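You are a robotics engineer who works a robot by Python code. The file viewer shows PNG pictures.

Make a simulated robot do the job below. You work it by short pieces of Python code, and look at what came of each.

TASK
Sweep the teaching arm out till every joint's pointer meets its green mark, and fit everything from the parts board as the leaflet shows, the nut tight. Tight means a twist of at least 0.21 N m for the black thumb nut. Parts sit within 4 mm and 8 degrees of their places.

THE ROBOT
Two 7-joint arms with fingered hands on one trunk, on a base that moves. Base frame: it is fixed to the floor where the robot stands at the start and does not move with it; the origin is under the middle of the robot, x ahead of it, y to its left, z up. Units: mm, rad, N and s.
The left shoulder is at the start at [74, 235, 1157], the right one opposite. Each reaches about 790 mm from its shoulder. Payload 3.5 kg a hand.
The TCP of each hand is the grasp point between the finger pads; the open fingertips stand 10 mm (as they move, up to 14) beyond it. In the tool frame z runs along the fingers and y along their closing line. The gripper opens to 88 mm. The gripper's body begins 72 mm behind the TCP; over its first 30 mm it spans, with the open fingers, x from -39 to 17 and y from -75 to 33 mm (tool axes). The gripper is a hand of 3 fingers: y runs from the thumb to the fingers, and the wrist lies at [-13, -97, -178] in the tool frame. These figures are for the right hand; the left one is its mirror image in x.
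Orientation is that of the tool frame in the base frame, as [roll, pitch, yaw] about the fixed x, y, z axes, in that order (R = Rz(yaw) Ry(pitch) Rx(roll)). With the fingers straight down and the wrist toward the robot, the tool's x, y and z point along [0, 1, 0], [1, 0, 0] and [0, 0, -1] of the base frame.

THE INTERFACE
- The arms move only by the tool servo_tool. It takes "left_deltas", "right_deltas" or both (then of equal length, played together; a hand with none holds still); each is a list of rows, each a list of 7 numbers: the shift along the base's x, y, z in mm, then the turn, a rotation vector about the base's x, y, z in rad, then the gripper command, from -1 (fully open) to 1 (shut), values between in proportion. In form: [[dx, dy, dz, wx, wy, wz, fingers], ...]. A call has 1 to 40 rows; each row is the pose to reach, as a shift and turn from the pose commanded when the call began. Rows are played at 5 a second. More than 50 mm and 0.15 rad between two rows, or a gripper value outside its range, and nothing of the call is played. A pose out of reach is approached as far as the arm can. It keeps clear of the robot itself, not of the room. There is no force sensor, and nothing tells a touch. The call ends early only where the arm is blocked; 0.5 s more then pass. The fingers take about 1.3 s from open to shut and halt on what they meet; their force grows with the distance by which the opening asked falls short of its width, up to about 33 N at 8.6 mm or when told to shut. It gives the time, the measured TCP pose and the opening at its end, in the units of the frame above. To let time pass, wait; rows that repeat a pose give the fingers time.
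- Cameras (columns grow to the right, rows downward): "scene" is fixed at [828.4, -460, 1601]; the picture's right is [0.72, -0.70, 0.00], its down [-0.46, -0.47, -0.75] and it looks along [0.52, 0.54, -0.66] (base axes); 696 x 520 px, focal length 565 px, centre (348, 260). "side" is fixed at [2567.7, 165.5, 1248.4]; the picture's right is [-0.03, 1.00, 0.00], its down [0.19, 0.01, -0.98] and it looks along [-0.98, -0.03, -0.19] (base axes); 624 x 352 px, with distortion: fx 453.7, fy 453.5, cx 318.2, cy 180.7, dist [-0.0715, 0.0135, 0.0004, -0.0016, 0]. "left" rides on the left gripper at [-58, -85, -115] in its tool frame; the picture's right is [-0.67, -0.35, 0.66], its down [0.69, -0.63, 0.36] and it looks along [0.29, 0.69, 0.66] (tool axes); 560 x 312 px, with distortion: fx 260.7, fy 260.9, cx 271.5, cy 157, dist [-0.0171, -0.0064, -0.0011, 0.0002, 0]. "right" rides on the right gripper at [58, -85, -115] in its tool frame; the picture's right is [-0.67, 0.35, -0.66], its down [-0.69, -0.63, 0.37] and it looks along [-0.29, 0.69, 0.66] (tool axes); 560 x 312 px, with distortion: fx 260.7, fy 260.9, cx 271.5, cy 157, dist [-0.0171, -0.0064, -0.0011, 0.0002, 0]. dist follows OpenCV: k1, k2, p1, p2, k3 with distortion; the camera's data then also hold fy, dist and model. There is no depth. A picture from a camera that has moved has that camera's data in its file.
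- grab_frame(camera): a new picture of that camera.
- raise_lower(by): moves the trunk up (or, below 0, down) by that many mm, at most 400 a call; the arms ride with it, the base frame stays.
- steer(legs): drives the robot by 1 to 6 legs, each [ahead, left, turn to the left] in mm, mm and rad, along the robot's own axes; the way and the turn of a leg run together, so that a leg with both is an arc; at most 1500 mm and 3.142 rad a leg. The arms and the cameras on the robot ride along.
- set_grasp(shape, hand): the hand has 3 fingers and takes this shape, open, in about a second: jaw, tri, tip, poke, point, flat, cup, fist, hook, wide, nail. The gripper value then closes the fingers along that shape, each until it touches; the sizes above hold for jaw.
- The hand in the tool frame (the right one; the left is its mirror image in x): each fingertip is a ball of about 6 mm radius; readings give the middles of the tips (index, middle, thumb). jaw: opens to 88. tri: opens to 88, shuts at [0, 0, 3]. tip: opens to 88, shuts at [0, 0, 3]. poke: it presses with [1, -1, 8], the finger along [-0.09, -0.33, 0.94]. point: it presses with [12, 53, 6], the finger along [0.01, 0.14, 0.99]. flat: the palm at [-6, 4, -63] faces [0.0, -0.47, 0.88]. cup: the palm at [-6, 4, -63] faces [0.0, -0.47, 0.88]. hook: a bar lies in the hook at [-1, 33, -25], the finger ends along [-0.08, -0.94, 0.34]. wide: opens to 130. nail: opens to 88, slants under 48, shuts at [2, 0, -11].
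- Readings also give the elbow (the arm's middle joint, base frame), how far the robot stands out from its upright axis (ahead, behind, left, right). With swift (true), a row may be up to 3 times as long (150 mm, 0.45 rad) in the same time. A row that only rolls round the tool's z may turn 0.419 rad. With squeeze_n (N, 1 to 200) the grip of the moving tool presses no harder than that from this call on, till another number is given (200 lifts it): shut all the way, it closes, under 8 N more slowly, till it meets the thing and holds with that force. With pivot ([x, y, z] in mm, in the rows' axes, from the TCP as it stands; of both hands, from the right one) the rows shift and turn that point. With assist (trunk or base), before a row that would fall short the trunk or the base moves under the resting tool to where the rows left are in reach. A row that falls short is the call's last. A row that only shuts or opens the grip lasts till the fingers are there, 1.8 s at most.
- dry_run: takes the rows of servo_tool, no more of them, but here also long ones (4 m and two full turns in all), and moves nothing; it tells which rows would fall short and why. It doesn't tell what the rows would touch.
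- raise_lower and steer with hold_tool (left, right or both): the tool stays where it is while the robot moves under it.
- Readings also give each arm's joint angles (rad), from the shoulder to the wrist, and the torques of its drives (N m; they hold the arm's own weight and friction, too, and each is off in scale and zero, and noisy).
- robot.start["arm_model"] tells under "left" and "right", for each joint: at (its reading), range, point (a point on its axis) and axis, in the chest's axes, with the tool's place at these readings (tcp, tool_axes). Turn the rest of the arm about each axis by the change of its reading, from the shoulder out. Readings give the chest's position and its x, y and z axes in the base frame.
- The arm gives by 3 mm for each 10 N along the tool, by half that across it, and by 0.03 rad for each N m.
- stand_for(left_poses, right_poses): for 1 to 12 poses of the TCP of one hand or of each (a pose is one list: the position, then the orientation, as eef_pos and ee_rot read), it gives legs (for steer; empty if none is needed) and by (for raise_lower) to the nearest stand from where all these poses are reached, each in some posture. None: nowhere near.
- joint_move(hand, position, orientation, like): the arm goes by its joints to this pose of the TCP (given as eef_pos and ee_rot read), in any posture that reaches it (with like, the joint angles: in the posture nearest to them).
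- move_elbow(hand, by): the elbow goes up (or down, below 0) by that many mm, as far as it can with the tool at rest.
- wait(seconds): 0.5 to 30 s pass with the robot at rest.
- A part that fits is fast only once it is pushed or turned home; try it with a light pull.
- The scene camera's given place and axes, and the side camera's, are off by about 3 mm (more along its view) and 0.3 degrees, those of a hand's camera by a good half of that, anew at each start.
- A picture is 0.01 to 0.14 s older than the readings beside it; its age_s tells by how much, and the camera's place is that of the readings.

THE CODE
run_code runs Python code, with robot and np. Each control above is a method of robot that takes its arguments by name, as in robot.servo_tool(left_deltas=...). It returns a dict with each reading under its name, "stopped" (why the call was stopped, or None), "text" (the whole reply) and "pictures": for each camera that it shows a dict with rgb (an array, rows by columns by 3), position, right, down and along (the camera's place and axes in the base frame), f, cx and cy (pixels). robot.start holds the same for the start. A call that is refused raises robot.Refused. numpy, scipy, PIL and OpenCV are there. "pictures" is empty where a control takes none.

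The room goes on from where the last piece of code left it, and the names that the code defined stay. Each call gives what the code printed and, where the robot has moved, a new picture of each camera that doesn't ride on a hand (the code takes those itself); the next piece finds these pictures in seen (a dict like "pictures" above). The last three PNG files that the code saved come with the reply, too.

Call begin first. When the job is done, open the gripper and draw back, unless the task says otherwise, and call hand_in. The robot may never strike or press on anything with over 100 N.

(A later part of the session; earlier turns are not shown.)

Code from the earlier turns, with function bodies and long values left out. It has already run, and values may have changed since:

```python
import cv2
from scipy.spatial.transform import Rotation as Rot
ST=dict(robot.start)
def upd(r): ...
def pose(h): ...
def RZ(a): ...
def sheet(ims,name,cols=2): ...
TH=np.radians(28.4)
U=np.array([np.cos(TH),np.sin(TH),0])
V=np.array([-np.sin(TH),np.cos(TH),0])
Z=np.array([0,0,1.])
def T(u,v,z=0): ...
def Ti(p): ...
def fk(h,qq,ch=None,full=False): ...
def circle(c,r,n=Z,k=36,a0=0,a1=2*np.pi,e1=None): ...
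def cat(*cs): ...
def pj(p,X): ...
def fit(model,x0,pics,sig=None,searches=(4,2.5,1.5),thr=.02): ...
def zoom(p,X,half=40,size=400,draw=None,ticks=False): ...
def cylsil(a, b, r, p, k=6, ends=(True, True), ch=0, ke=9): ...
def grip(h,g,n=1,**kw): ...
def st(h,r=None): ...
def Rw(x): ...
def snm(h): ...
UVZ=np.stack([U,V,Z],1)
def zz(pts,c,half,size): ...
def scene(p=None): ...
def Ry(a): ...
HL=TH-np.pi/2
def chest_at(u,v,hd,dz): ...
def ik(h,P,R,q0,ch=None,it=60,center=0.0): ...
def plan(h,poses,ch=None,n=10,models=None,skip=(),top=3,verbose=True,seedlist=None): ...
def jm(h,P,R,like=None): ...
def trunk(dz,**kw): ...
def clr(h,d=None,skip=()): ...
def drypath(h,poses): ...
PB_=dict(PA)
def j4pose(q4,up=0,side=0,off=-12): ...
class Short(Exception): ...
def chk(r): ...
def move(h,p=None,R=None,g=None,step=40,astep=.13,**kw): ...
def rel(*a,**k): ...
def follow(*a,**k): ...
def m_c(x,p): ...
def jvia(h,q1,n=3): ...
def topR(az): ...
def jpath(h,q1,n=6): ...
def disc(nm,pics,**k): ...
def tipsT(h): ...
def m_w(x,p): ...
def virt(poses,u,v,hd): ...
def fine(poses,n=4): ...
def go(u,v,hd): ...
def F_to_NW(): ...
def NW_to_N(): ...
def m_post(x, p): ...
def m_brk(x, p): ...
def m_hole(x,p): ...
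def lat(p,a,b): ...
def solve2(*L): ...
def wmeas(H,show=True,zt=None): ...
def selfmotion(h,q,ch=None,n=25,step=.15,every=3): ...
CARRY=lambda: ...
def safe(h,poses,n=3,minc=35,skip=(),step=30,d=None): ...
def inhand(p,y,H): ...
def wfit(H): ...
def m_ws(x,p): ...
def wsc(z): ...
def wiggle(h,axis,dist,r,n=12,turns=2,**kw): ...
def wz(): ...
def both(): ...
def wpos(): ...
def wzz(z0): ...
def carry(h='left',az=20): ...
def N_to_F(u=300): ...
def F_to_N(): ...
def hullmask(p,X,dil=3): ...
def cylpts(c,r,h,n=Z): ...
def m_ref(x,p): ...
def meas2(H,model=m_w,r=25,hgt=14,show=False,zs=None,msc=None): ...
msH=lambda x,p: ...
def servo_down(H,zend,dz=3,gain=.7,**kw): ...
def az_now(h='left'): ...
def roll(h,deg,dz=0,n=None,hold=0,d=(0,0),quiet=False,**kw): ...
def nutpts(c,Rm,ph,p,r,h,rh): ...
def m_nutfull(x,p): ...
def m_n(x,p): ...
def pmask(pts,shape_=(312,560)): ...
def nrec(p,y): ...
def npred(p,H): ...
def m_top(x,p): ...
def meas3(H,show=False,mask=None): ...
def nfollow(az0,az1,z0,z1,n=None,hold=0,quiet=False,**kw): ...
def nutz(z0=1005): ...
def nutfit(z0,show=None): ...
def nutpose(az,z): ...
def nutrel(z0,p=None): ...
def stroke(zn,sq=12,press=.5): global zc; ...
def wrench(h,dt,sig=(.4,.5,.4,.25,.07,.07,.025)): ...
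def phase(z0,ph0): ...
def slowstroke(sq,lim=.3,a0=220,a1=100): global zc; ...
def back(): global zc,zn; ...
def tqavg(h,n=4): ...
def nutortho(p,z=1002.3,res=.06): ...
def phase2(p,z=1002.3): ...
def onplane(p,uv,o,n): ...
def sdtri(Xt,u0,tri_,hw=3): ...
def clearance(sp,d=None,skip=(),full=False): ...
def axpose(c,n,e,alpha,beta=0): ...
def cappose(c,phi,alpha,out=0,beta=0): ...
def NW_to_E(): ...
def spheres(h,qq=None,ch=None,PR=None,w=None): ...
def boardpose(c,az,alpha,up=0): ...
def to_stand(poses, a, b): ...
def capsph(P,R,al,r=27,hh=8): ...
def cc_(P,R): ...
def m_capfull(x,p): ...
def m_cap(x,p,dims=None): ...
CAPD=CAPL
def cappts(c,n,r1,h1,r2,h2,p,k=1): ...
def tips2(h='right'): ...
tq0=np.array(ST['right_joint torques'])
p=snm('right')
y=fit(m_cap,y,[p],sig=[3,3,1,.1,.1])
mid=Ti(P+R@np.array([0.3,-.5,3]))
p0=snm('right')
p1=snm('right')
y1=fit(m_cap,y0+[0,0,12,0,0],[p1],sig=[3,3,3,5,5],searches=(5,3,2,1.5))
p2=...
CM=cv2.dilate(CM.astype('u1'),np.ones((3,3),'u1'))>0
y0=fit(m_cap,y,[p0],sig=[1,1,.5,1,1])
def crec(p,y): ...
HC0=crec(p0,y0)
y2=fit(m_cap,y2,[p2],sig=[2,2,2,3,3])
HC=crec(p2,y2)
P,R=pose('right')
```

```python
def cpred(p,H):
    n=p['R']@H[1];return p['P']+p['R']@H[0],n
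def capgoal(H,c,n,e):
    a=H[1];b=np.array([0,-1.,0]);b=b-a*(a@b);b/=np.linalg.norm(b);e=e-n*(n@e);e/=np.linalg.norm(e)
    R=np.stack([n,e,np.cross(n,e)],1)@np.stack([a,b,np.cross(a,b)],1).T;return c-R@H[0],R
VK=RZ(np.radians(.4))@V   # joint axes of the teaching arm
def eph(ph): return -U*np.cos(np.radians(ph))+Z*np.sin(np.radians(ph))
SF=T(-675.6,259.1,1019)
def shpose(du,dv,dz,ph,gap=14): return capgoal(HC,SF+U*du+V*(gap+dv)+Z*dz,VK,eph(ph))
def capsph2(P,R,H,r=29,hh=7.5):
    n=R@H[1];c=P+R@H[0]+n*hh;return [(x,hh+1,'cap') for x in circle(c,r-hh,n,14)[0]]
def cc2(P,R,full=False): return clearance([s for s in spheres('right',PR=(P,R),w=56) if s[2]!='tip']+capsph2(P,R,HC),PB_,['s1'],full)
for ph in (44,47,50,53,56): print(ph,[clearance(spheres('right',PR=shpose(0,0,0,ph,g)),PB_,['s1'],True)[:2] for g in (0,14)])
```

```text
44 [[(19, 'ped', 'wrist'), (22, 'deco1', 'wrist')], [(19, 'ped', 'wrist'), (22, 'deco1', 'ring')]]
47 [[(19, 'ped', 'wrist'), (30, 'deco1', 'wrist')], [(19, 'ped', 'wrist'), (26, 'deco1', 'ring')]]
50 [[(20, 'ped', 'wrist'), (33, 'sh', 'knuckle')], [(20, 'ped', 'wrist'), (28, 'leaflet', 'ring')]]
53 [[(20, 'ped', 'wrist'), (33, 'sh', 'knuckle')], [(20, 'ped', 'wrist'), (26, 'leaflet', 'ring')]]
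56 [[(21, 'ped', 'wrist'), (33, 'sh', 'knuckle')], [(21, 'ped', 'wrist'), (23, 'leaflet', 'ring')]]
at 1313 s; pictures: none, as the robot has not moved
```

```python
PHF=54
ENTRY=[(-90,0,200,65),(-80,-4,130,65),(-58,-2,100,65),(-40,-1,80,65),(-25,1,60,65),(-12,2,40,61),(-4,2,20,57),(0,2,0,PHF)]
ps=fine([shpose(*e) for e in ENTRY],2)+[shpose(0,0,0,PHF,0)]
print([cc2(*p)[:2] for p in ps])
for u_,v_ in [(-875,1076),(-800,1090),(-930,1090)]:
    print(u_,v_);rL=plan('right',ps,chest_at(u_,v_,TH,200),n=14,models=[PB_]*len(ps),skip=['s1'],top=4)
```

```text
[(72, 'leaflet'), (55, 'leaflet'), (48, 'ped'), (38, 'ped'), (33, 'ped'), (27, 'ped'), (21, 'ped'), (17, 'ped'), (15, 'ped'), (12, 'ped'), (12, 'ped'), (15, 'ped'), (15, 'sh'), (15, 'sh'), (15, 'sh'), (-1, 'sh')]
-875 1076
  margin 0.32 (12, 'ped', 'arm') [0.6, 2.25, -2.2, 1.69, -0.95, -1.3, 1.28] -> [0.07, 1.5, -1.51, 1.13, -0.61, -1.4, 1.21] elbowT [-857.  580. 1499.]
  margin 0.18 (12, 'ped', 'arm') [0.45, 2.22, -2.11, 1.69, 1.49, 1.37, -2.6] -> [0.11, 1.5, -1.59, 1.13, 1.75, 1.42, -2.72] elbowT [-844.  577. 1498.]
  margin 0.47 (-20, 'ped', 'arm') [-0.21, 0.51, 1.63, 1.71, -2.39, 1.46, -0.7] -> [-0.09, 0.43, 1.26, 1.13, -1.64, 0.81, -1.2] elbowT [-926.  665. 1114.]
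  margin 0.49 (-30, 'ped', 'arm') [-0.67, 0.56, 1.3, 1.7, -1.89, 0.88, -0.37] -> [-0.16, 0.46, 1.15, 1.13, -1.46, 0.72, -1.2] elbowT [-1031.   669.  1188.]
-800 1090
  margin 0.33 (12, 'ped', 'arm') [0.22, 2.04, -2.23, 1.52, -0.62, -1.78, 1.66] -> [-0.1, 1.44, -1.52, 1.0, -0.6, -1.53, 1.42] elbowT [-754.  569. 1457.]
  margin 0.43 (5, 'ped', 'arm') [-0.21, 0.57, 1.86, 1.54, -2.43, 1.69, -0.98] -> [-0.14, 0.47, 1.44, 1.0, -1.66, 1.04, -1.37] elbowT [-854.  666. 1125.]
  margin 0.48 (-4, 'ped', 'arm') [-0.67, 0.53, 1.45, 1.54, -1.75, 1.06, -0.69] -> [-0.21, 0.49, 1.32, 1.0, -1.49, 0.95, -1.37] elbowT [-963.  692. 1188.]
  margin 0.03 (12, 'ped', 'arm') [1.89, 1.84, 2.21, 1.42, 1.48, 1.96, -2.61] -> [2.9, 2.54, 2.04, 0.65, 1.39, 1.33, -2.45] elbowT [-725.  563. 1436.]
-930 1090
  margin 0.28 (12, 'ped', 'arm') [0.86, 2.28, -2.18, 1.65, -1.09, -0.98, 1.1] -> [0.19, 1.46, -1.51, 1.02, -0.69, -1.22, 1.15] elbowT [-931.  594. 1493.]
  margin 0.21 (12, 'ped', 'arm') [0.82, 2.27, -2.16, 1.65, 1.53, 1.0, -2.56] -> [0.24, 1.46, -1.6, 1.02, 1.8, 1.25, -2.66] elbowT [-927.  594. 1494.]
  margin 0.69 (-38, 'ped', 'arm') [-0.43, 0.62, 1.31, 1.67, -2.17, 1.02, -0.34] -> [-0.04, 0.54, 1.09, 1.01, -1.47, 0.65, -1.2] elbowT [-1026.   659.  1157.]
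at 1313 s; pictures: none, as the robot has not moved
```

```python
LS=(-850,1080)
chL=chest_at(*LS,TH,200)
P,R=shpose(-90,0,300,65)
qs,e=ik('right',P,R,np.array([0.45,2.15,-2.2,1.62,-0.82,-1.48,1.4]),chL,center=.1);print(qs.round(2),e)
jpath('right',qs,8)
q0=np.array(ST['right_joint angles'])
for t in np.linspace(0,1,9): print(np.round(fk('right',q0+(qs-q0)*t)[1]@HC[1]@UVZ,2),end=' ')
```

```text
[ 0.2  2.4 -2.   1.7 -0.9 -1.5  1.6] 0.00010460637112506535
  tcp [-539.  971. 1297.] elb [-701.  974. 1608.] (470, 'table', 'knuckle')
  tcp [-505.  904. 1228.] elb [-681.  917. 1545.] (386, 'table', 'knuckle')
  tcp [-505.  822. 1165.] elb [-694.  867. 1485.] (309, 'table', 'knuckle')
  tcp [-541.  730. 1122.] elb [-734.  828. 1440.] (244, 'table', 'cam')
  tcp [-608.  640. 1112.] elb [-789.  806. 1419.] (190, 'table', 'cam')
  tcp [-689.  568. 1141.] elb [-846.  800. 1426.] (166, 'leaflet', 'knuckle')
  tcp [-761.  527. 1201.] elb [-890.  811. 1457.] (105, 'ped', 'cam')
  tcp [-809.  518. 1271.] elb [-910.  835. 1503.] (127, 'ped', 'cam')
  tcp [-833.  534. 1331.] elb [-901.  869. 1552.] (191, 'ped', 'knuckle')
[ 0. -0.  1.] [0. 0. 1.] [0.  0.1 1. ] [0.  0.2 1. ] [0.1 0.4 0.9] [0.1 0.7 0.7] [0.2 0.8 0.5] [0.2 1.  0.2] [-0.  1. -0.]
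at 1313 s; pictures: none, as the robot has not moved
```

```python
def jto(h,q1,n=4,minc=60):
    for k in range(n,0,-1):
        q0=np.array(ST[h+'_joint angles']);q=q0+(np.array(q1)-q0)/k;P,R=fk(h,q);jm(h,P,R,like=q);c=clr(h,PB_);print('   ',c)
        if c[0]<minc: raise Short('clearance')
jto('right',qs,4)
p=snm('right');p['mask']=CM
def m_capn(x,p,n0=None): 
    n0=N0;e1=np.cross(n0,Z if abs(n0[2])<.9 else U);e1/=np.linalg.norm(e1);e2=np.cross(n0,e1);n=n0+(e1*x[3]+e2*x[4])/50
    return cappts(T(*x[:3]),n/np.linalg.norm(n),*CAPD,p)
def capfit(p,H,sig=(1.5,1.5,1.5,2,2),searches=(4,2.5,1.5),pics=None):
    global N0
    c,N0=cpred(p,H);x=fit(m_capn,np.r_[Ti(c),0,0],pics or [p],sig=list(sig),searches=searches)
    e1=np.cross(N0,Z if abs(N0[2])<.9 else U);e1/=np.linalg.norm(e1);e2=np.cross(N0,e1);n=N0+(e1*x[3]+e2*x[4])/50;n/=np.linalg.norm(n)
    H2=(p['R'].T@(T(*x[:3])-p['P']),p['R'].T@n);return x,n,H2
x,n,H2=capfit(p,HC);print(x.round(2),(n@UVZ).round(3).tolist(),[a.round(3).tolist() for a in H2],fit.info,ST['right_grip_width'])
sheet([zoom(p,T(*x[:3]),85,800,m_capn(x,p)[0])],'a.png',1)
```

```text
right T [-506.   820.8 1165.5] rpy [3.03, 0.782, 1.303] w 49.8 stop None
  q [1.916, 1.401, -2.391, 2.004, 1.529, -1.876, 2.087] elbow [-698.  864. 1482.]
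    (311, 'table', 'knuckle')
right T [-612.6  636.6 1117.3] rpy [2.693, 1.111, 1.179] w 49.7 stop None
  q [1.248, 1.752, -2.166, 1.906, 0.693, -1.745, 1.927] elbow [-798.  806. 1422.]
    (193, 'table', 'cam')
right T [-761.4  526.2 1212.5] rpy [-0.492, 1.327, -1.679] w 49.5 stop None
  q [0.656, 2.086, -2.042, 1.803, -0.124, -1.616, 1.794] elbow [-889.  815. 1465.]
    (104, 'ped', 'cam')
right T [-836.5  533.7 1329.2] rpy [-1.189, 0.439, -1.83] w 48.7 stop None
  q [0.188, 2.402, -2.021, 1.677, -0.944, -1.482, 1.639] elbow [-899.  873. 1550.]
    (189, 'ped', 'knuckle')
[-835.6  522.4 1328.6    4.    -2.7] [0.071, 0.996, 0.058] [[6.613, 1.396, 7.834], [-0.725, 0.022, -0.688]] n=32 med=0.74 48.7
at 1321 s; pictures: scene, side, a.png
```

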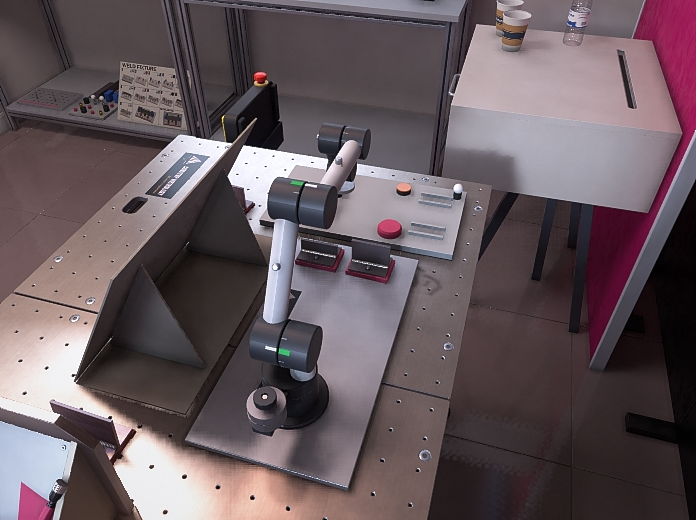

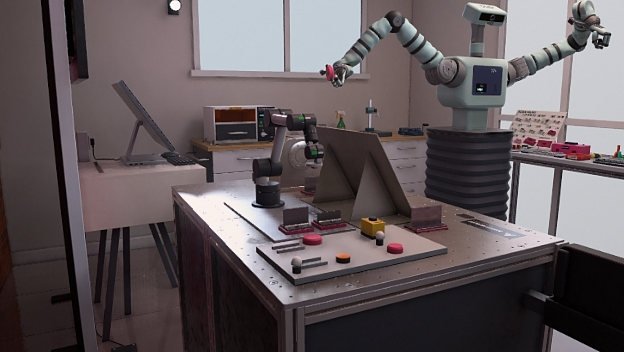

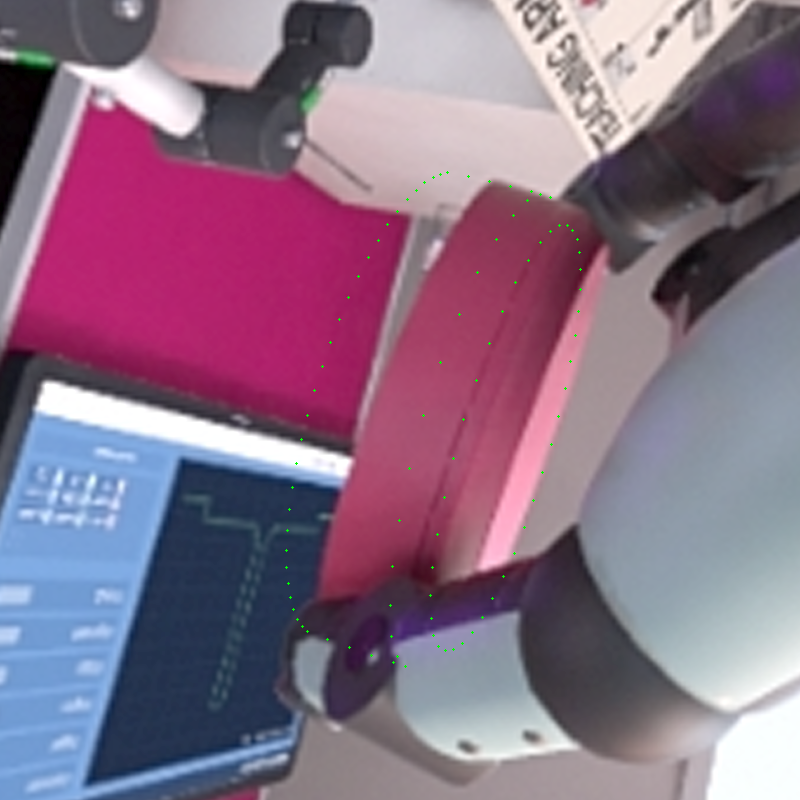

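```python
def capsearch(p,H,rng_=range(-30,31,6)):
    best=None;mid=H[0]+H[1]*6
    for a in rng_:
        Rm=Ry(a);Hh=(mid-Rm@H[1]*6,Rm@H[1]);x,n,H2=capfit(p,Hh,sig=(2,2,2,3,3),searches=(5,3,2,1.5));N_=int(fit.info.split()[0][2:]);m=float(fit.info.split('=')[-1])
        if best is None or m/N_<best[0]: best=(m/N_,H2,fit.info)
    x,n,H2=capfit(p,best[1],searches=(2,1.5))
    print('alpha %.1f beta %.1f'%(np.degrees(np.arctan2(H2[1][0],-H2[1][2])),np.degrees(np.arcsin(H2[1][1]))),'mid',(H2[0]+H2[1]*6).round(2).tolist(),fit.info,'w',ST['right_grip_width'],ST['right_fingertips']);return x,n,H2
x,n,H2=capsearch(p,HC);im1=zoom(p,T(*x[:3]),85,800,m_capn(x,p)[0])
upd(robot.wait(seconds=3));p=snm('right');p['mask']=CM
x,n,H3=capsearch(p,H2,(-4,0,4))
sheet([im1,zoom(p,T(*x[:3]),85,800,m_capn(x,p)[0])],'a.png',2)
```

```text
alpha -58.8 beta 3.2 mid [1.36, 2.06, 3.36] n=69 med=0.44 w 48.7 [[0.2, 29.6, 3.7], [-7.1, -1.5, -49.1], [0.4, -31.5, 2.7]]
alpha -58.7 beta 3.3 mid [1.22, 2.29, 3.51] n=68 med=0.48 w 48.7 [[0.2, 29.6, 3.7], [-7.1, -1.5, -49.1], [0.4, -31.5, 2.7]]
at 1324 s; pictures: scene, side, a.png
```

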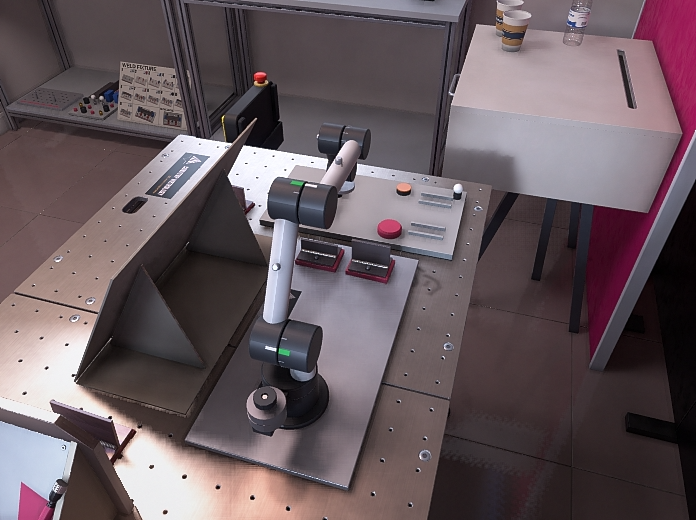

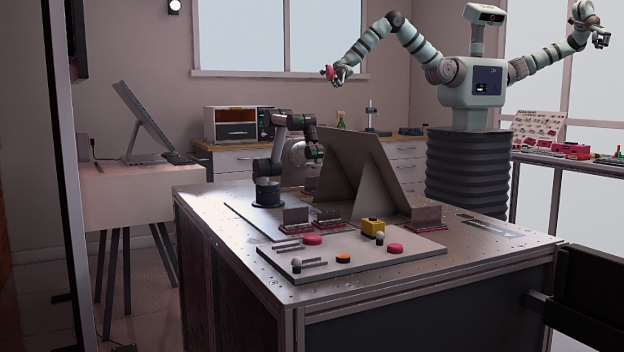

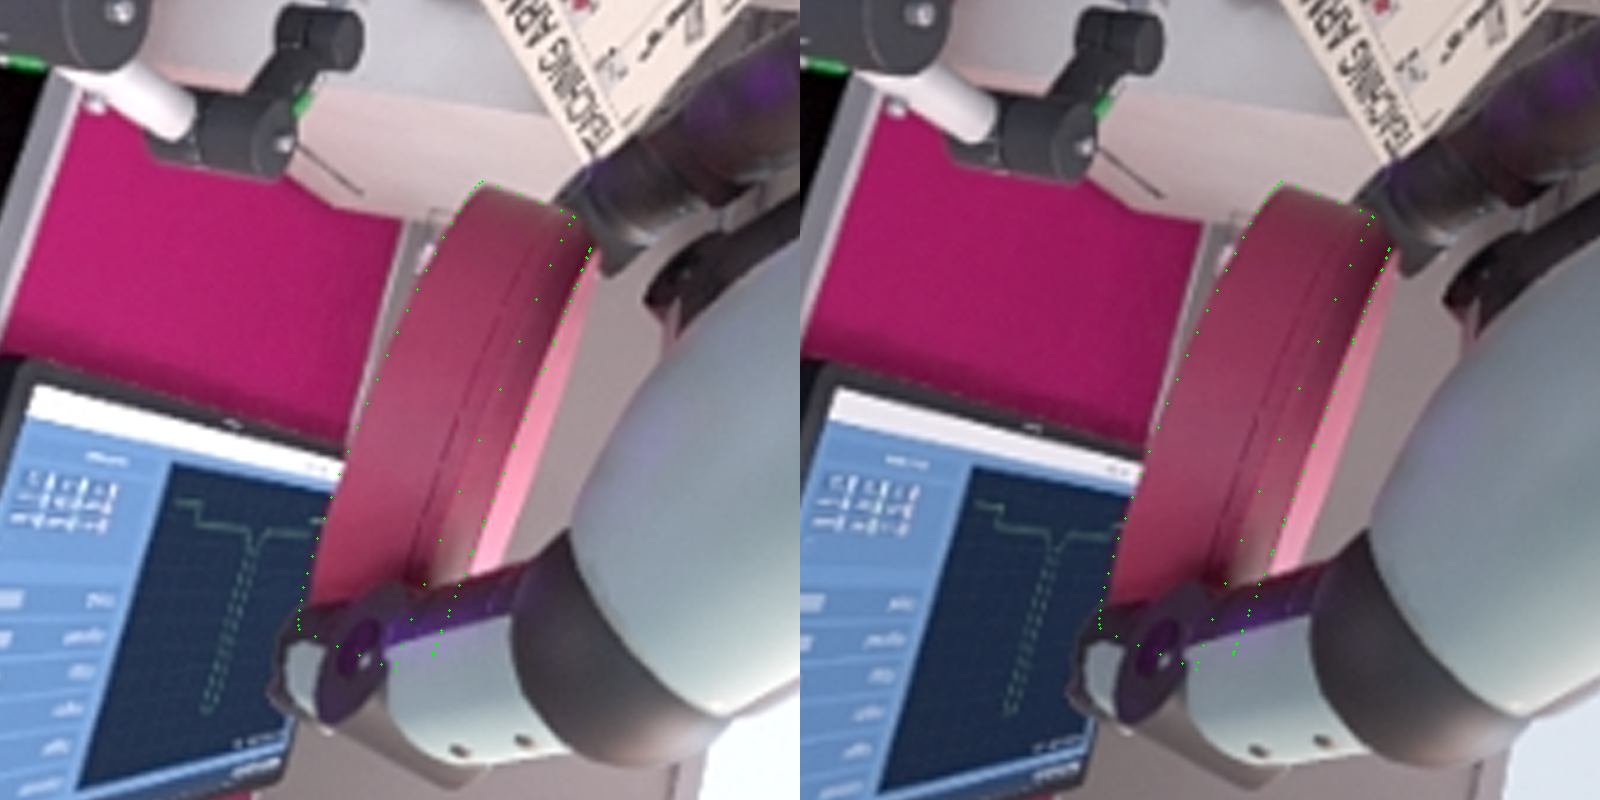

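```python
mid=np.array([1,.8,2.8])
res=[]
for a in (-56,-53,-50):
    for b in (0,2,4):
        nn=np.array([np.sin(np.radians(a))*np.cos(np.radians(b)),np.sin(np.radians(b)),-np.cos(np.radians(a))*np.cos(np.radians(b))])
        x,n,H2=capfit(p,(mid-6*nn,nn),sig=(1,1,1,1.5,1.5),searches=(2,1.5,1.2));res.append((float(fit.info.split('=')[-1]),H2));print(a,b,'alpha %.1f beta %.1f'%(np.degrees(np.arctan2(H2[1][0],-H2[1][2])),np.degrees(np.arcsin(H2[1][1]))),(H2[0]+H2[1]*6).round(1),fit.info)
HC=min(res,key=lambda t:t[0])[1];x,n,HC=capfit(p,HC,searches=(1.5,1.2))
sheet([zoom(p,T(*x[:3]),85,800,m_capn(x,p)[0])],'a.png',1)
for ph in range(55,111,5): print(ph,[clearance(spheres('right',PR=shpose(0,0,0,ph,g)),PB_,['s1'],True)[:2] for g in (0,14)])
```

```text
-56 0 alpha -54.7 beta 1.7 [0.2 1.3 1.6] n=64 med=0.17
-56 2 alpha -58.8 beta 3.3 [1.4 1.8 3.1] n=68 med=0.47
-56 4 alpha -58.8 beta 3.3 [1.5 1.6 3. ] n=67 med=0.45
-53 0 alpha -51.9 beta 0.0 [1.3 1.3 2.1] n=48 med=0.33
-53 2 alpha -50.8 beta 1.3 [-1.2  6.9  7. ] n=52 med=0.40
-53 4 alpha -50.9 beta 5.1 [0.8 1.  1.4] n=52 med=0.68
-50 0 alpha -51.8 beta 0.1 [1.4 1.2 2.1] n=48 med=0.35
-50 2 alpha -51.5 beta 0.7 [1.2 1.7 2.4] n=46 med=0.38
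-50 4 alpha -50.6 beta 3.0 [-0.4  4.5  5. ] n=52 med=0.42
55 [[(-4, 'ped', 'wrist'), (26, 'sh', 'knuckle')], [(-4, 'ped', 'wrist'), (36, 'deco1', 'wrist')]]
60 [[(-4, 'ped', 'wrist'), (26, 'sh', 'knuckle')], [(-4, 'ped', 'wrist'), (39, 'sh', 'knuckle')]]
65 [[(-1, 'ped', 'wrist'), (26, 'sh', 'knuckle')], [(-1, 'ped', 'wrist'), (39, 'sh', 'knuckle')]]
70 [[(2, 'ped', 'wrist'), (26, 'sh', 'knuckle')], [(2, 'ped', 'wrist'), (39, 'sh', 'knuckle')]]
75 [[(7, 'ped', 'wrist'), (26, 'sh', 'knuckle')], [(7, 'ped', 'wrist'), (38, 'leaflet', 'ring')]]
80 [[(14, 'ped', 'wrist'), (26, 'sh', 'knuckle')], [(14, 'ped', 'wrist'), (32, 'leaflet', 'ring')]]
85 [[(24, 'ped', 'wrist'), (26, 'sh', 'knuckle')], [(24, 'ped', 'wrist'), (25, 'leaflet', 'ring')]]
90 [[(26, 'sh', 'knuckle'), (29, 'leaflet', 'ring')], [(18, 'leaflet', 'ring'), (36, 'ped', 'wrist')]]
95 [[(22, 'leaflet', 'wrist'), (26, 'sh', 'knuckle')], [(12, 'leaflet', 'ring'), (39, 'sh', 'knuckle')]]
100 [[(12, 'leaflet', 'wrist'), (26, 'sh', 'knuckle')], [(7, 'leaflet', 'wrist'), (39, 'sh', 'knuckle')]]
105 [[(3, 'leaflet', 'wrist'), (26, 'sh', 'knuckle')], [(-2, 'leaflet', 'wrist'), (39, 'sh', 'knuckle')]]
110 [[(-4, 'leaflet', 'wrist'), (26, 'sh', 'knuckle')], [(-9, 'leaflet', 'wrist'), (39, 'sh', 'knuckle')]]
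at 1324 s; pictures: a.png
```

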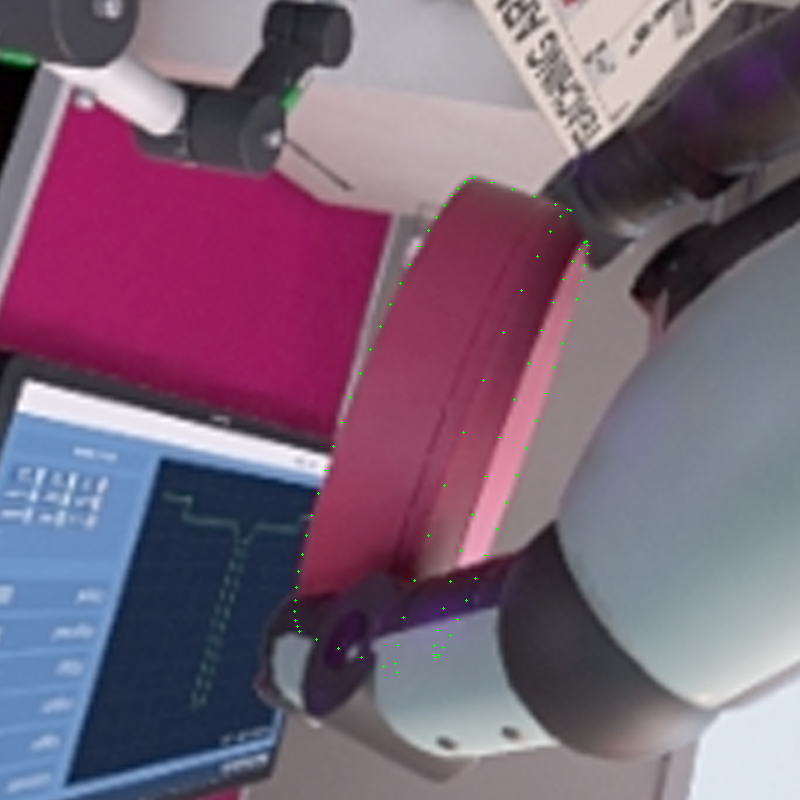

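```python
PHF=85
for dz in (20,40,60,80,100,130,160):
    best=[]
    for du in range(-100,1,10):
        for dv in (-5,0,5,10):
            for ph in (75,80,85):
                P,R=shpose(du,dv,dz,ph,16);c_=cc2(P,R);best.append((min(c_[0],35)-.03*abs(du)-.02*abs(dv)-.05*(85-ph),du,dv,ph,c_))
    best.sort(key=lambda t:-t[0]);print(dz,[b[1:] for b in best[:2]])
```

```text
20 [(0, 5, 80, (20, 'ped', 'wrist')), (-10, 5, 85, (20, 'sh', 'cap'))]
40 [(-20, 10, 85, (25, 'sh', 'cap')), (-30, 10, 85, (25, 'sh', 'cap'))]
60 [(-40, 10, 85, (30, 'sh', 'cap')), (-30, 10, 85, (28, 'sh', 'cap'))]
80 [(-40, 0, 85, (36, 'sh', 'cap')), (-40, 5, 85, (39, 'sh', 'cap'))]
100 [(-30, 0, 85, (36, 'leaflet', 'body')), (-30, -5, 85, (40, 'leaflet', 'wrist'))]
130 [(-10, 0, 85, (35, 'leaflet', 'body')), (-10, -5, 85, (36, 'm1', 'cap'))]
160 [(0, 0, 85, (43, 'el', 'cap')), (0, -5, 85, (41, 'el', 'cap'))]
at 1324 s; pictures: none, as the robot has not moved
```

```python
ENTRY=[(-80,5,200,85),(-60,5,130,85),(-45,5,80,85),(-35,8,60,85),(-22,8,40,85),(-10,6,20,85),(0,2,0,85)]
ps=fine([shpose(*e) for e in ENTRY],2)+[shpose(0,0,0,PHF,0)]
print([cc2(*p)[0] for p in ps])
for u_,v_ in [(-850,1080),(-800,1080)]:
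    rL=plan('right',ps,chest_at(u_,v_,TH,200),models=[PB_]*len(ps),skip=['s1'],seedlist=[np.array(ST['right_joint angles'])])
    print(drypath('right',virt(ps[::2],u_,v_,TH)))
```

```text
[87, 67, 54, 48, 39, 31, 26, 22, 21, 20, 19, 17, 15, -1]
  margin 0.38 (22, 'leaflet', 'ring') [-0.1, 2.18, -1.82, 1.56, -1.02, -1.47, 1.35] -> [-0.03, 1.67, -1.49, 1.17, -1.1, -1.03, 0.99] elbowT [-782.  577. 1493.]
every row is in reach
  margin 0.47 (22, 'leaflet', 'ring') [-0.15, 2.09, -1.94, 1.49, -0.88, -1.69, 1.46] -> [-0.11, 1.64, -1.56, 1.14, -1.03, -1.19, 1.08] elbowT [-740.  565. 1471.]
every row is in reach
at 1324 s; pictures: scene, side
```

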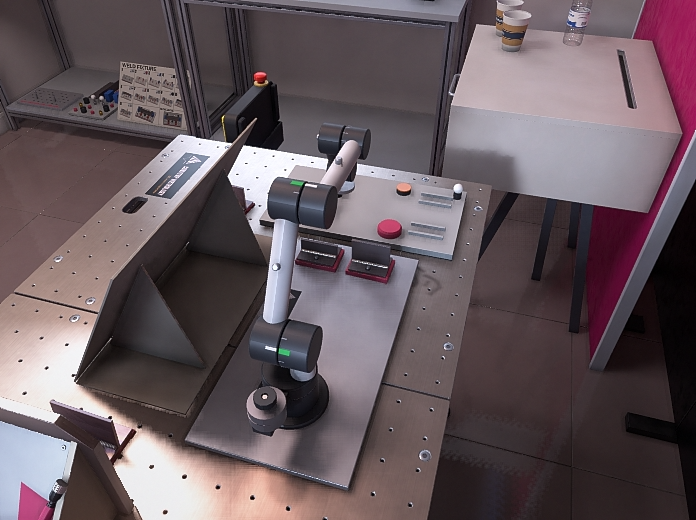

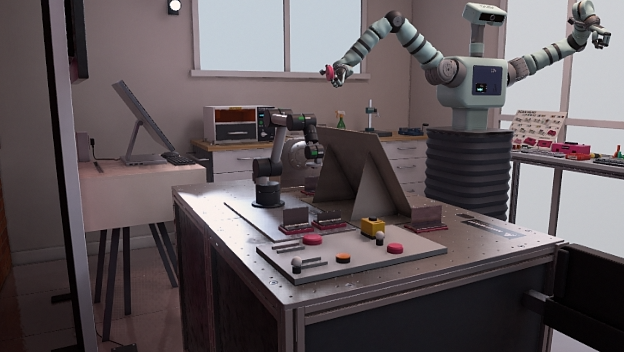

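```python
go(-830,1330,TH);go(-830,1080,TH)
print(clr('right',PB_))
safe('right',[shpose(*ENTRY[0])],n=3,step=12)
p=snm('right');p['mask']=CM;x,n,H2=capfit(p,HC,searches=(2,1.5,1.2));print('alpha %.1f beta %.1f'%(np.degrees(np.arctan2(H2[1][0],-H2[1][2])),np.degrees(np.arcsin(H2[1][1]))),(H2[0]+H2[1]*6).round(1),fit.info,ST['right_grip_width'])
s=scene()
sheet([zoom(p,T(*x[:3]),85,800,m_capn(x,p)[0]),zoom(s,T(*x[:3]),45,800,m_capn(x,s)[0])],'a.png',2)
```

```text
base [446.5, 852.9, 0.493] T [-834.  1328.5    0. ] None t 1325.4
base [570.6, 635.8, 0.494] T [-828.1 1078.5    0. ] None t 1327.9
(155, 'leaflet', 'knuckle')
   [-776.0, 282.0, 1292.0] (127, 'leaflet', 'knuckle') elb [-837.0, 607.0, 1537.0] mg 0.23
   [-766.0, 281.0, 1256.0] (107, 'leaflet', 'knuckle') elb [-831.0, 591.0, 1523.0] mg 0.29
   [-757.0, 286.0, 1221.0] (89, 'leaflet', 'knuckle') elb [-826.0, 583.0, 1511.0] mg 0.34
[-0.021, 2.229, -1.836, 1.59, -1.192, -1.264, 1.253]
alpha -56.2 beta 0.9 [-0.8  1.8  1.7] n=65 med=0.14 47.5
at 1332 s; pictures: scene, side, a.png
```

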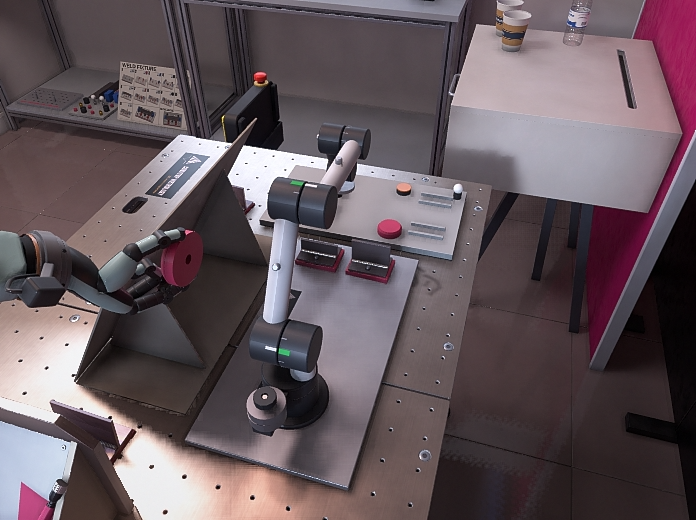

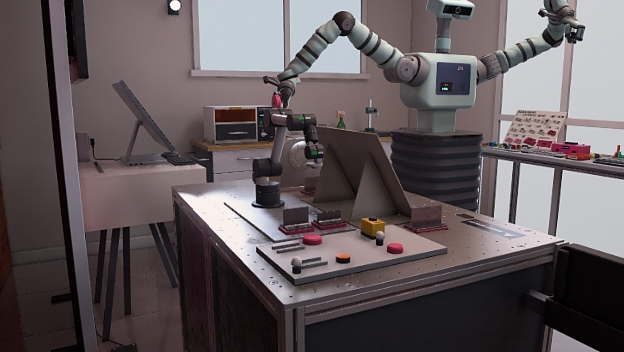

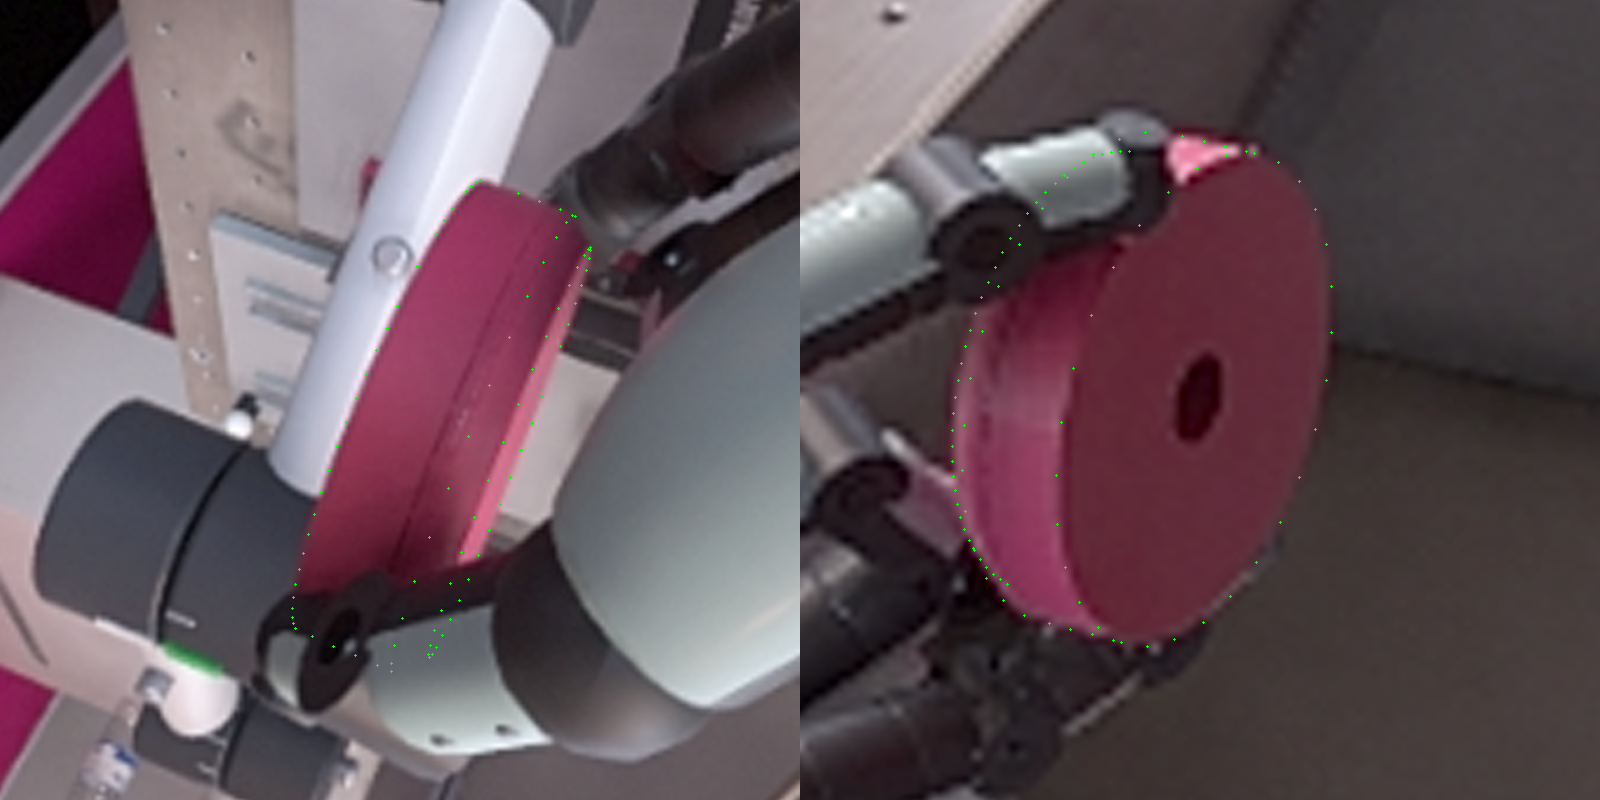

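```python
HC=H2
sCap=s
SH=[]
for e in ENTRY[1:5]:
    safe('right',[shpose(*e)],n=2,step=12,minc=15,skip=['s1'])
    p=snm('right');p['mask']=CM;SH.append(p)
x,n,H2=capfit(p,HC,searches=(2,1.5,1.2));print('alpha %.1f beta %.1f'%(np.degrees(np.arctan2(H2[1][0],-H2[1][2])),np.degrees(np.arcsin(H2[1][1]))),(H2[0]+H2[1]*6).round(1),fit.info,ST['right_grip_width'])
s=scene()
sheet([zoom(SH[1],SF+Z*20,90,800),zoom(p,SF+Z*10,90,800)],'a.png',2)
```

```text
[-748.0, 284.0, 1187.0] (72, 'leaflet', 'body') elb [-823.0, 572.0, 1492.0] mg 0.42
   [-738.0, 285.0, 1149.0] (58, 'leaflet', 'body') elb [-824.0, 556.0, 1464.0] mg 0.52
[0.002, 2.047, -1.794, 1.522, -1.117, -1.215, 1.086]
   [-730.0, 285.0, 1125.0] (54, 'leaflet', 'body') elb [-825.0, 551.0, 1446.0] mg 0.58
   [-720.0, 283.0, 1101.0] (41, 'ped', 'ring') elb [-821.0, 547.0, 1427.0] mg 0.64
[0.017, 1.923, -1.763, 1.456, -1.075, -1.161, 0.995]
   [-718.0, 287.0, 1090.0] (36, 'ped', 'ring') elb [-824.0, 543.0, 1417.0] mg 0.67
   [-712.0, 287.0, 1081.0] (34, 'ped', 'ring') elb [-823.0, 542.0, 1412.0] mg 0.69
[0.03, 1.873, -1.745, 1.433, -1.047, -1.138, 0.939]
   [-707.0, 287.0, 1072.0] (32, 'ped', 'arm') elb [-820.0, 539.0, 1404.0] mg 0.72
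   [-699.0, 288.0, 1061.0] (24, 'ped', 'arm') elb [-820.0, 539.0, 1396.0] mg 0.75
[0.045, 1.815, -1.726, 1.396, -1.037, -1.1, 0.894]
alpha -57.9 beta 1.1 [-0.3  2.1  1.9] n=61 med=0.18 47.6
at 1340 s; pictures: scene, side, a.png
```

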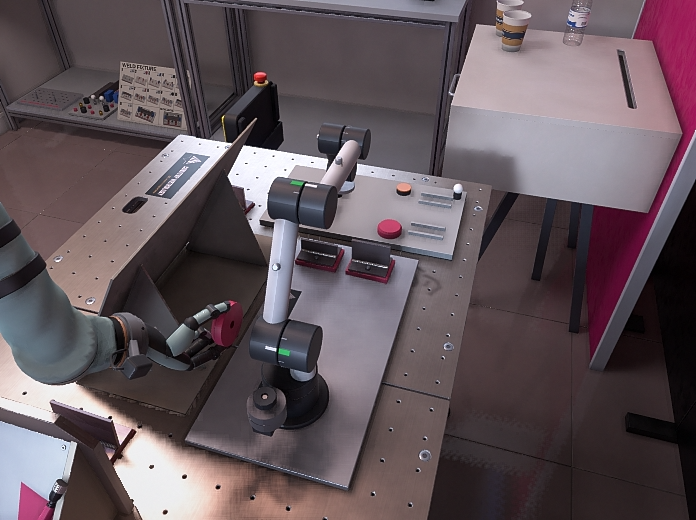

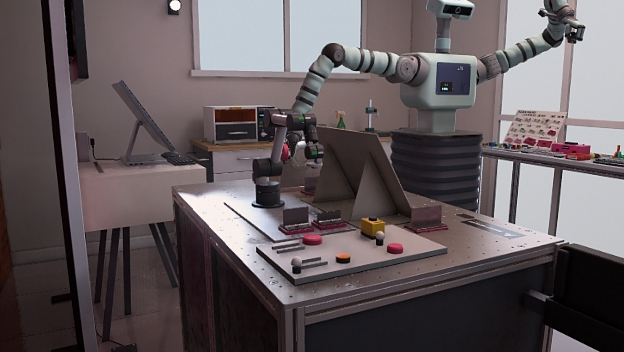

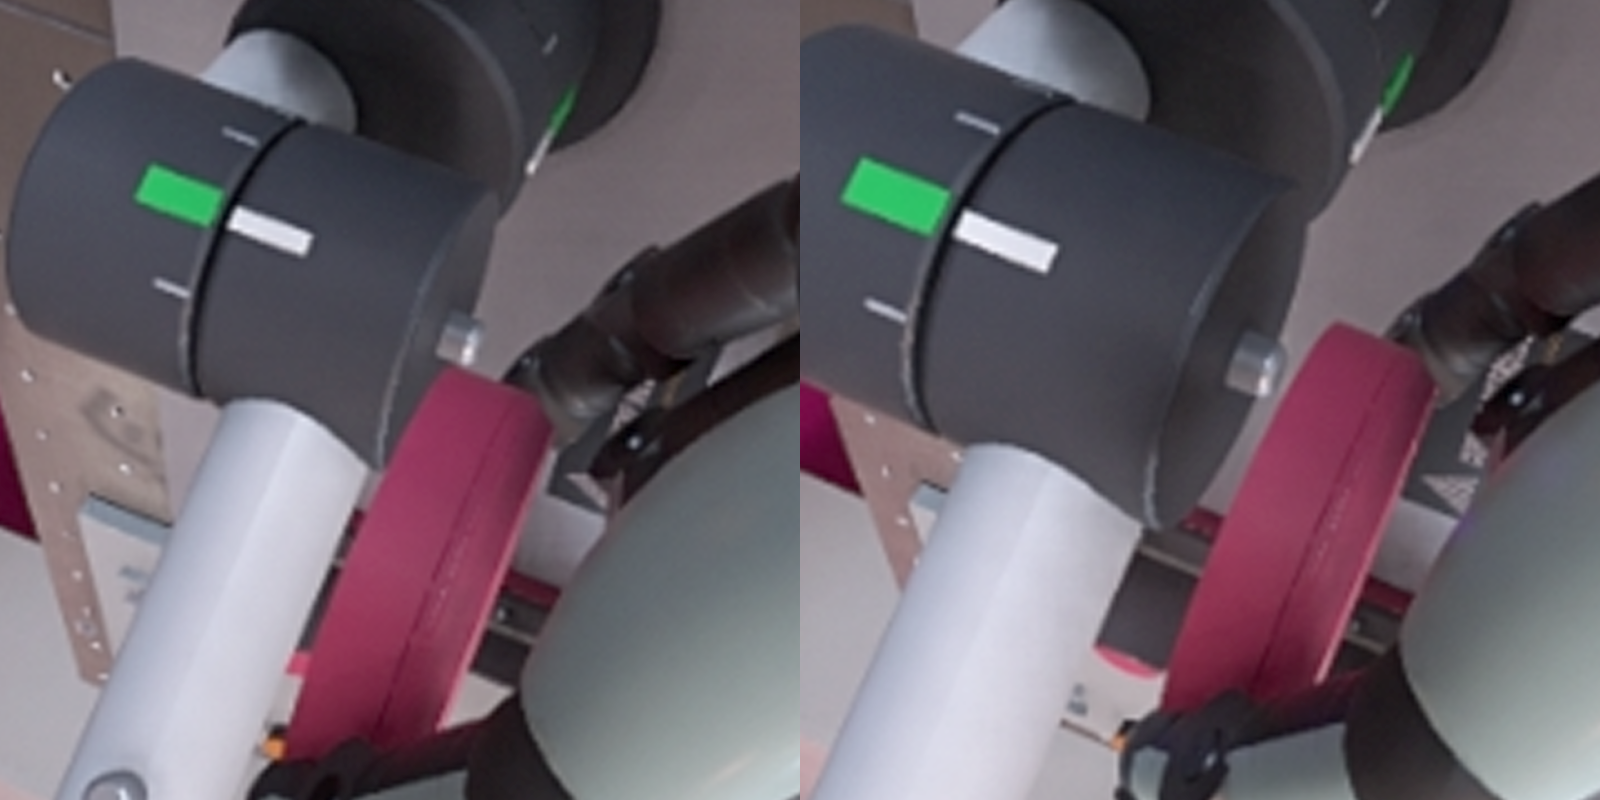

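```python
def drumpts(c,n,r,rs,ls,p,half=39,stud=True,back=False):
    out=[cylsil(c-n*half,c,r,p,k=10,ends=(False,True),ch=1.2,ke=16)]
    w=p['position']-c;hc=w@n;w=w-n*hc;d=np.linalg.norm(w);w/=d;al=np.arccos(r/d)
    out.append(circle(c-n*(half+1),r,n,14,-al+.2,al-.1,w))  # groove between the halves
    if stud: out.append(cylsil(c,c+n*ls,rs,p,k=5,ends=(True,True),ch=1.,ke=6))
    if back: out.append(cylsil(c-n*(half+2),c-n*(2*half+2),r,p,k=10,ends=(False,True),ch=1.2,ke=16))
    return cat(*out)
def withcap(p,c,n,dims=None):
    q=dict(p);d_=dims or CAPD;m=hullmask(p,np.r_[circle(c,d_[0],n)[0],circle(c+n*d_[1],d_[0],n)[0],circle(c+n*d_[3],d_[2],n)[0]],2);q['mask']=m|p['mask'] if 'mask' in p else m;return q
def m_dr(x,p): return drumpts(T(*x[:3]),VK,x[3],x[4],x[5],p,back=True)
qs_=[withcap(p,*cpred(p,H2)) for p in SH]
for q in qs_[1:]:
    xd=fit(m_dr,[*Ti(SF),31.3,5,8],[q],sig=[3,3,3,.01,1,2]);print(xd.round(2),fit.info)
xd=fit(m_dr,[*Ti(SF),31.3,5,8],qs_,sig=[3,3,3,1,1,2]);print('all',xd.round(2),fit.info)
def m_drs(x,p): return drumpts(T(*x[:3]),VK,x[3],5,8,p,stud=False,back=True)
sRef=sCap
xds=fit(m_drs,[*xd[:3],31.3],[sRef],sig=[2,2,2,1],searches=(3,2,1.5));print('scene',xds.round(2),fit.info)
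sheet([zoom(qs_[-1],SF-V*20,90,800,m_dr(xd,qs_[-1])[0]),zoom(sRef,SF-V*30,50,800,m_drs(xds,sRef)[0])],'a.png',2)
```

```text
[-678.8  260.7 1021.1   31.3    1.7    5.5] n=89 med=0.26
[-678.7  261.6 1020.4   31.3    4.8    8. ] n=79 med=0.29
[-679.   261.8 1020.6   31.3    4.8    4.6] n=96 med=0.18
all [-678.9  261.5 1020.7   31.2    4.8    6.7] n=353 med=0.37
scene [-682.9  254.3 1028.5   31. ] n=77 med=0.24
at 1340 s; pictures: a.png
```

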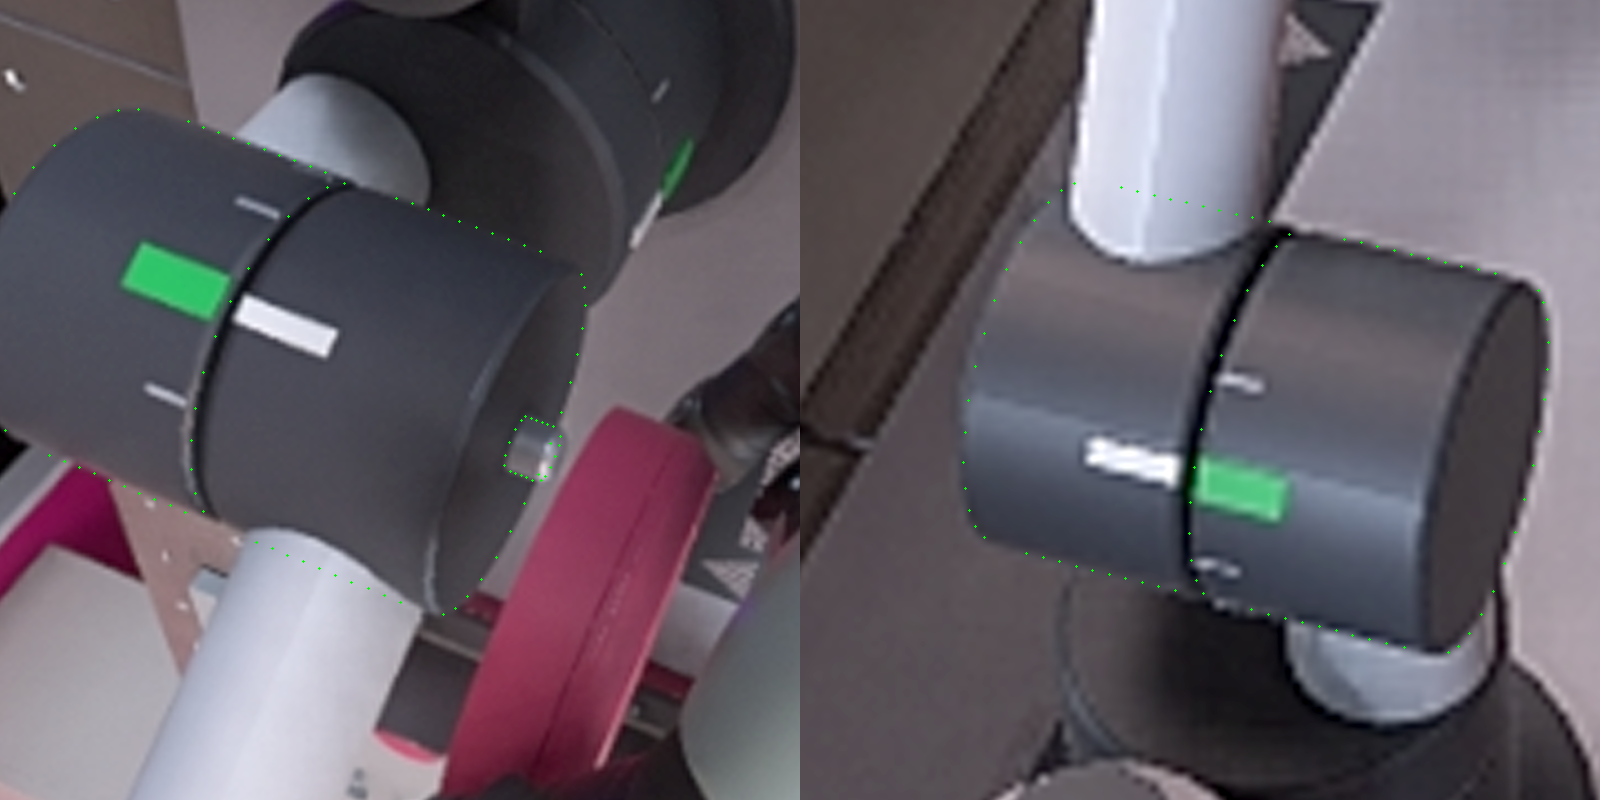

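```python
def m_drh(x,p): return drumpts(T(*x[:3]),VK,DR[0],DR[1],DR[2],p,half=DR[3])
def m_drs(x,p): return drumpts(T(*x[:3]),VK,x[3],5,8,p,stud=False,half=x[4])
DR=(31.3,4.8,7.5,39)
xds=fit(m_drs,[*Ti(SF),31.3,39],[sRef],sig=[.7,.7,.7,1,1.5],searches=(3,2,1.5));print('scene',xds.round(2),fit.info)
DH=xd[:3].copy();DS=T(*xds[:3])
def latrows(p,D_,C_,t0):
    o=p['position'];r=(D_-o)/np.linalg.norm(D_-o);e1=np.cross(r,VK);e1/=np.linalg.norm(e1);e2=np.cross(e1,r)
    # put both on their rays at the nominal depths
    Dn=o+r*((t0[0]-o)@r);rc=(C_-o)/np.linalg.norm(C_-o);Cn=o+rc*((t0[1]-o)@r)/(rc@r)
    return np.array([e1,e2]),np.array([(Cn-Dn)@e1,(Cn-Dn)@e2])
def m_caps(x,p): # visible part in the scene picture, orientation fixed
    X,Tn=cappts(T(*x[:3]),NS,*CAPD,p);X2,T2=circle(T(*x[:3]),5.1,NS,10);return np.r_[X,X2],np.r_[Tn,T2]
def scenemask(s,h,extra):
    m=np.zeros(s['rgb'].shape[:2],'u1');P,R=pose(h);ft=np.array(ST[h+'_fingertips'])
    for k in (0,2):
        a=P+R@ft[k];b=P+R@(ft[k]*[1,1.25,1]+[0,0,-30]);cv2.line(m,tuple(np.round(pj(s,a)[0]).astype(int)),tuple(np.round(pj(s,b)[0]).astype(int)),1,13)
    return (m>0)|hullmask(s,extra,1)
def capmeas(show=False,h='right',SFn=None):
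    global HC,NS,DH
    SFn=SF if SFn is None else SFn
    p=snm(h);p['mask']=CM;x,n,H2=capfit(p,HC,sig=(.7,.7,.7,1.5,1.5),searches=(2.5,1.5,1.2));i1=fit.info;HC=H2;C_=T(*x[:3])
    q=withcap(p,C_,n);xd_=fit(m_drh,DH,[q],sig=[2,2,2],searches=(3,2,1.5));i2=fit.info;D_=T(*xd_)
    s=scene();NS=n;s['mask']=scenemask(s,h,np.r_[circle(DS,DR[0],VK)[0],circle(DS-VK*60,DR[0],VK)[0]])
    xs_=fit(m_caps,Ti(DS+(C_-D_)),[s],sig=[1.5,1.5,1.5],searches=(3,2,1.5));i3=fit.info
    d=C_-D_
    for k in range(3):
        A1,b1=latrows(p,D_,C_,(D_,D_+d));A2,b2=latrows(s,DS,T(*xs_),(DS,DS+d));rr=(D_-p['position'])/np.linalg.norm(D_-p['position'])
        A_=np.r_[A1/.15,A2/.25,[rr/2.5]];b_=np.r_[b1/.15,b2/.25,[rr@(C_-D_)/2.5]];d=np.linalg.lstsq(A_,b_,rcond=None)[0]
    gap=d@VK;off=(d-VK*gap)@UVZ
    print('a %.1f b %.1f'%(np.degrees(np.arctan2(H2[1][0],-H2[1][2])),np.degrees(np.arcsin(H2[1][1]))),'n',((n-VK)@UVZ).round(3)[[0,2]].tolist(),'gap %.2f'%gap,'off',off[[0,2]].round(2).tolist(),'| handonly',((C_-D_)@UVZ).round(1).tolist(),'res',(A_@d-b_).round(1).tolist(),i1,i2,i3,'w',ST[h+'_grip_width'],'dtq',(np.array(ST[h+'_joint torques'])-tq0).round(1)[:4].tolist())
    if show: sheet([zoom(p,C_,75,800,np.r_[m_capn(x,p)[0],m_drh(xd_,p)[0]]),zoom(s,DS,42,800,np.r_[m_caps(xs_,s)[0],m_drs(xds,s)[0]])],'a.png',2)
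    return dict(gap=gap,off=d-VK*gap,n=n,C=C_,D=D_,p=p,s=s)
HC=H2;SF0=SF.copy();SF=T(-677.5,260.6,1019.8)
for e in [(-10,6,20,87),(0,0,0,87)]:
    P,R=shpose(*e);print(cc2(P,R,True));safe('right',[(P,R)],n=1,step=8,minc=12,skip=['s1'])
SF=SF0
tq0=np.array(ST['right_joint torques'])
m=capmeas(True)
```

```text
scene [-676.   259.5 1018.9   30.8   40.9] n=42 med=0.16
[(21, 'sh', 'cap'), (23, 'ped', 'wrist'), (23, 't1', 'cap'), (27, 'leaflet', 'ring')]
   [-690.0, 287.0, 1042.0] (22, 'ped', 'arm') elb [-815.0, 538.0, 1382.0] mg 0.80
[0.065, 1.77, -1.719, 1.333, -1.108, -1.04, 0.894]
[(14, 'sh', 'cap'), (17, 't1', 'cap'), (21, 'ped', 'wrist'), (26, 'base', 'finger')]
   [-680.0, 281.0, 1022.0] (18, 'ped', 'arm') elb [-815.0, 537.0, 1360.0] mg 0.86
[0.073, 1.695, -1.707, 1.244, -1.114, -1.012, 0.89]
a -58.3 b 1.6 n [0.005, -0.008] gap 13.73 off [-4.31, 4.91] | handonly [1.8, 12.8, 1.1] res [0.6, 0.7, -0.9, -1.3, -2.9] n=62 med=0.25 n=52 med=0.24 n=42 med=0.19 w 47.7 dtq [0.0, 0.0, 0.0, 0.0]
at 1342 s; pictures: scene, side, a.png
```

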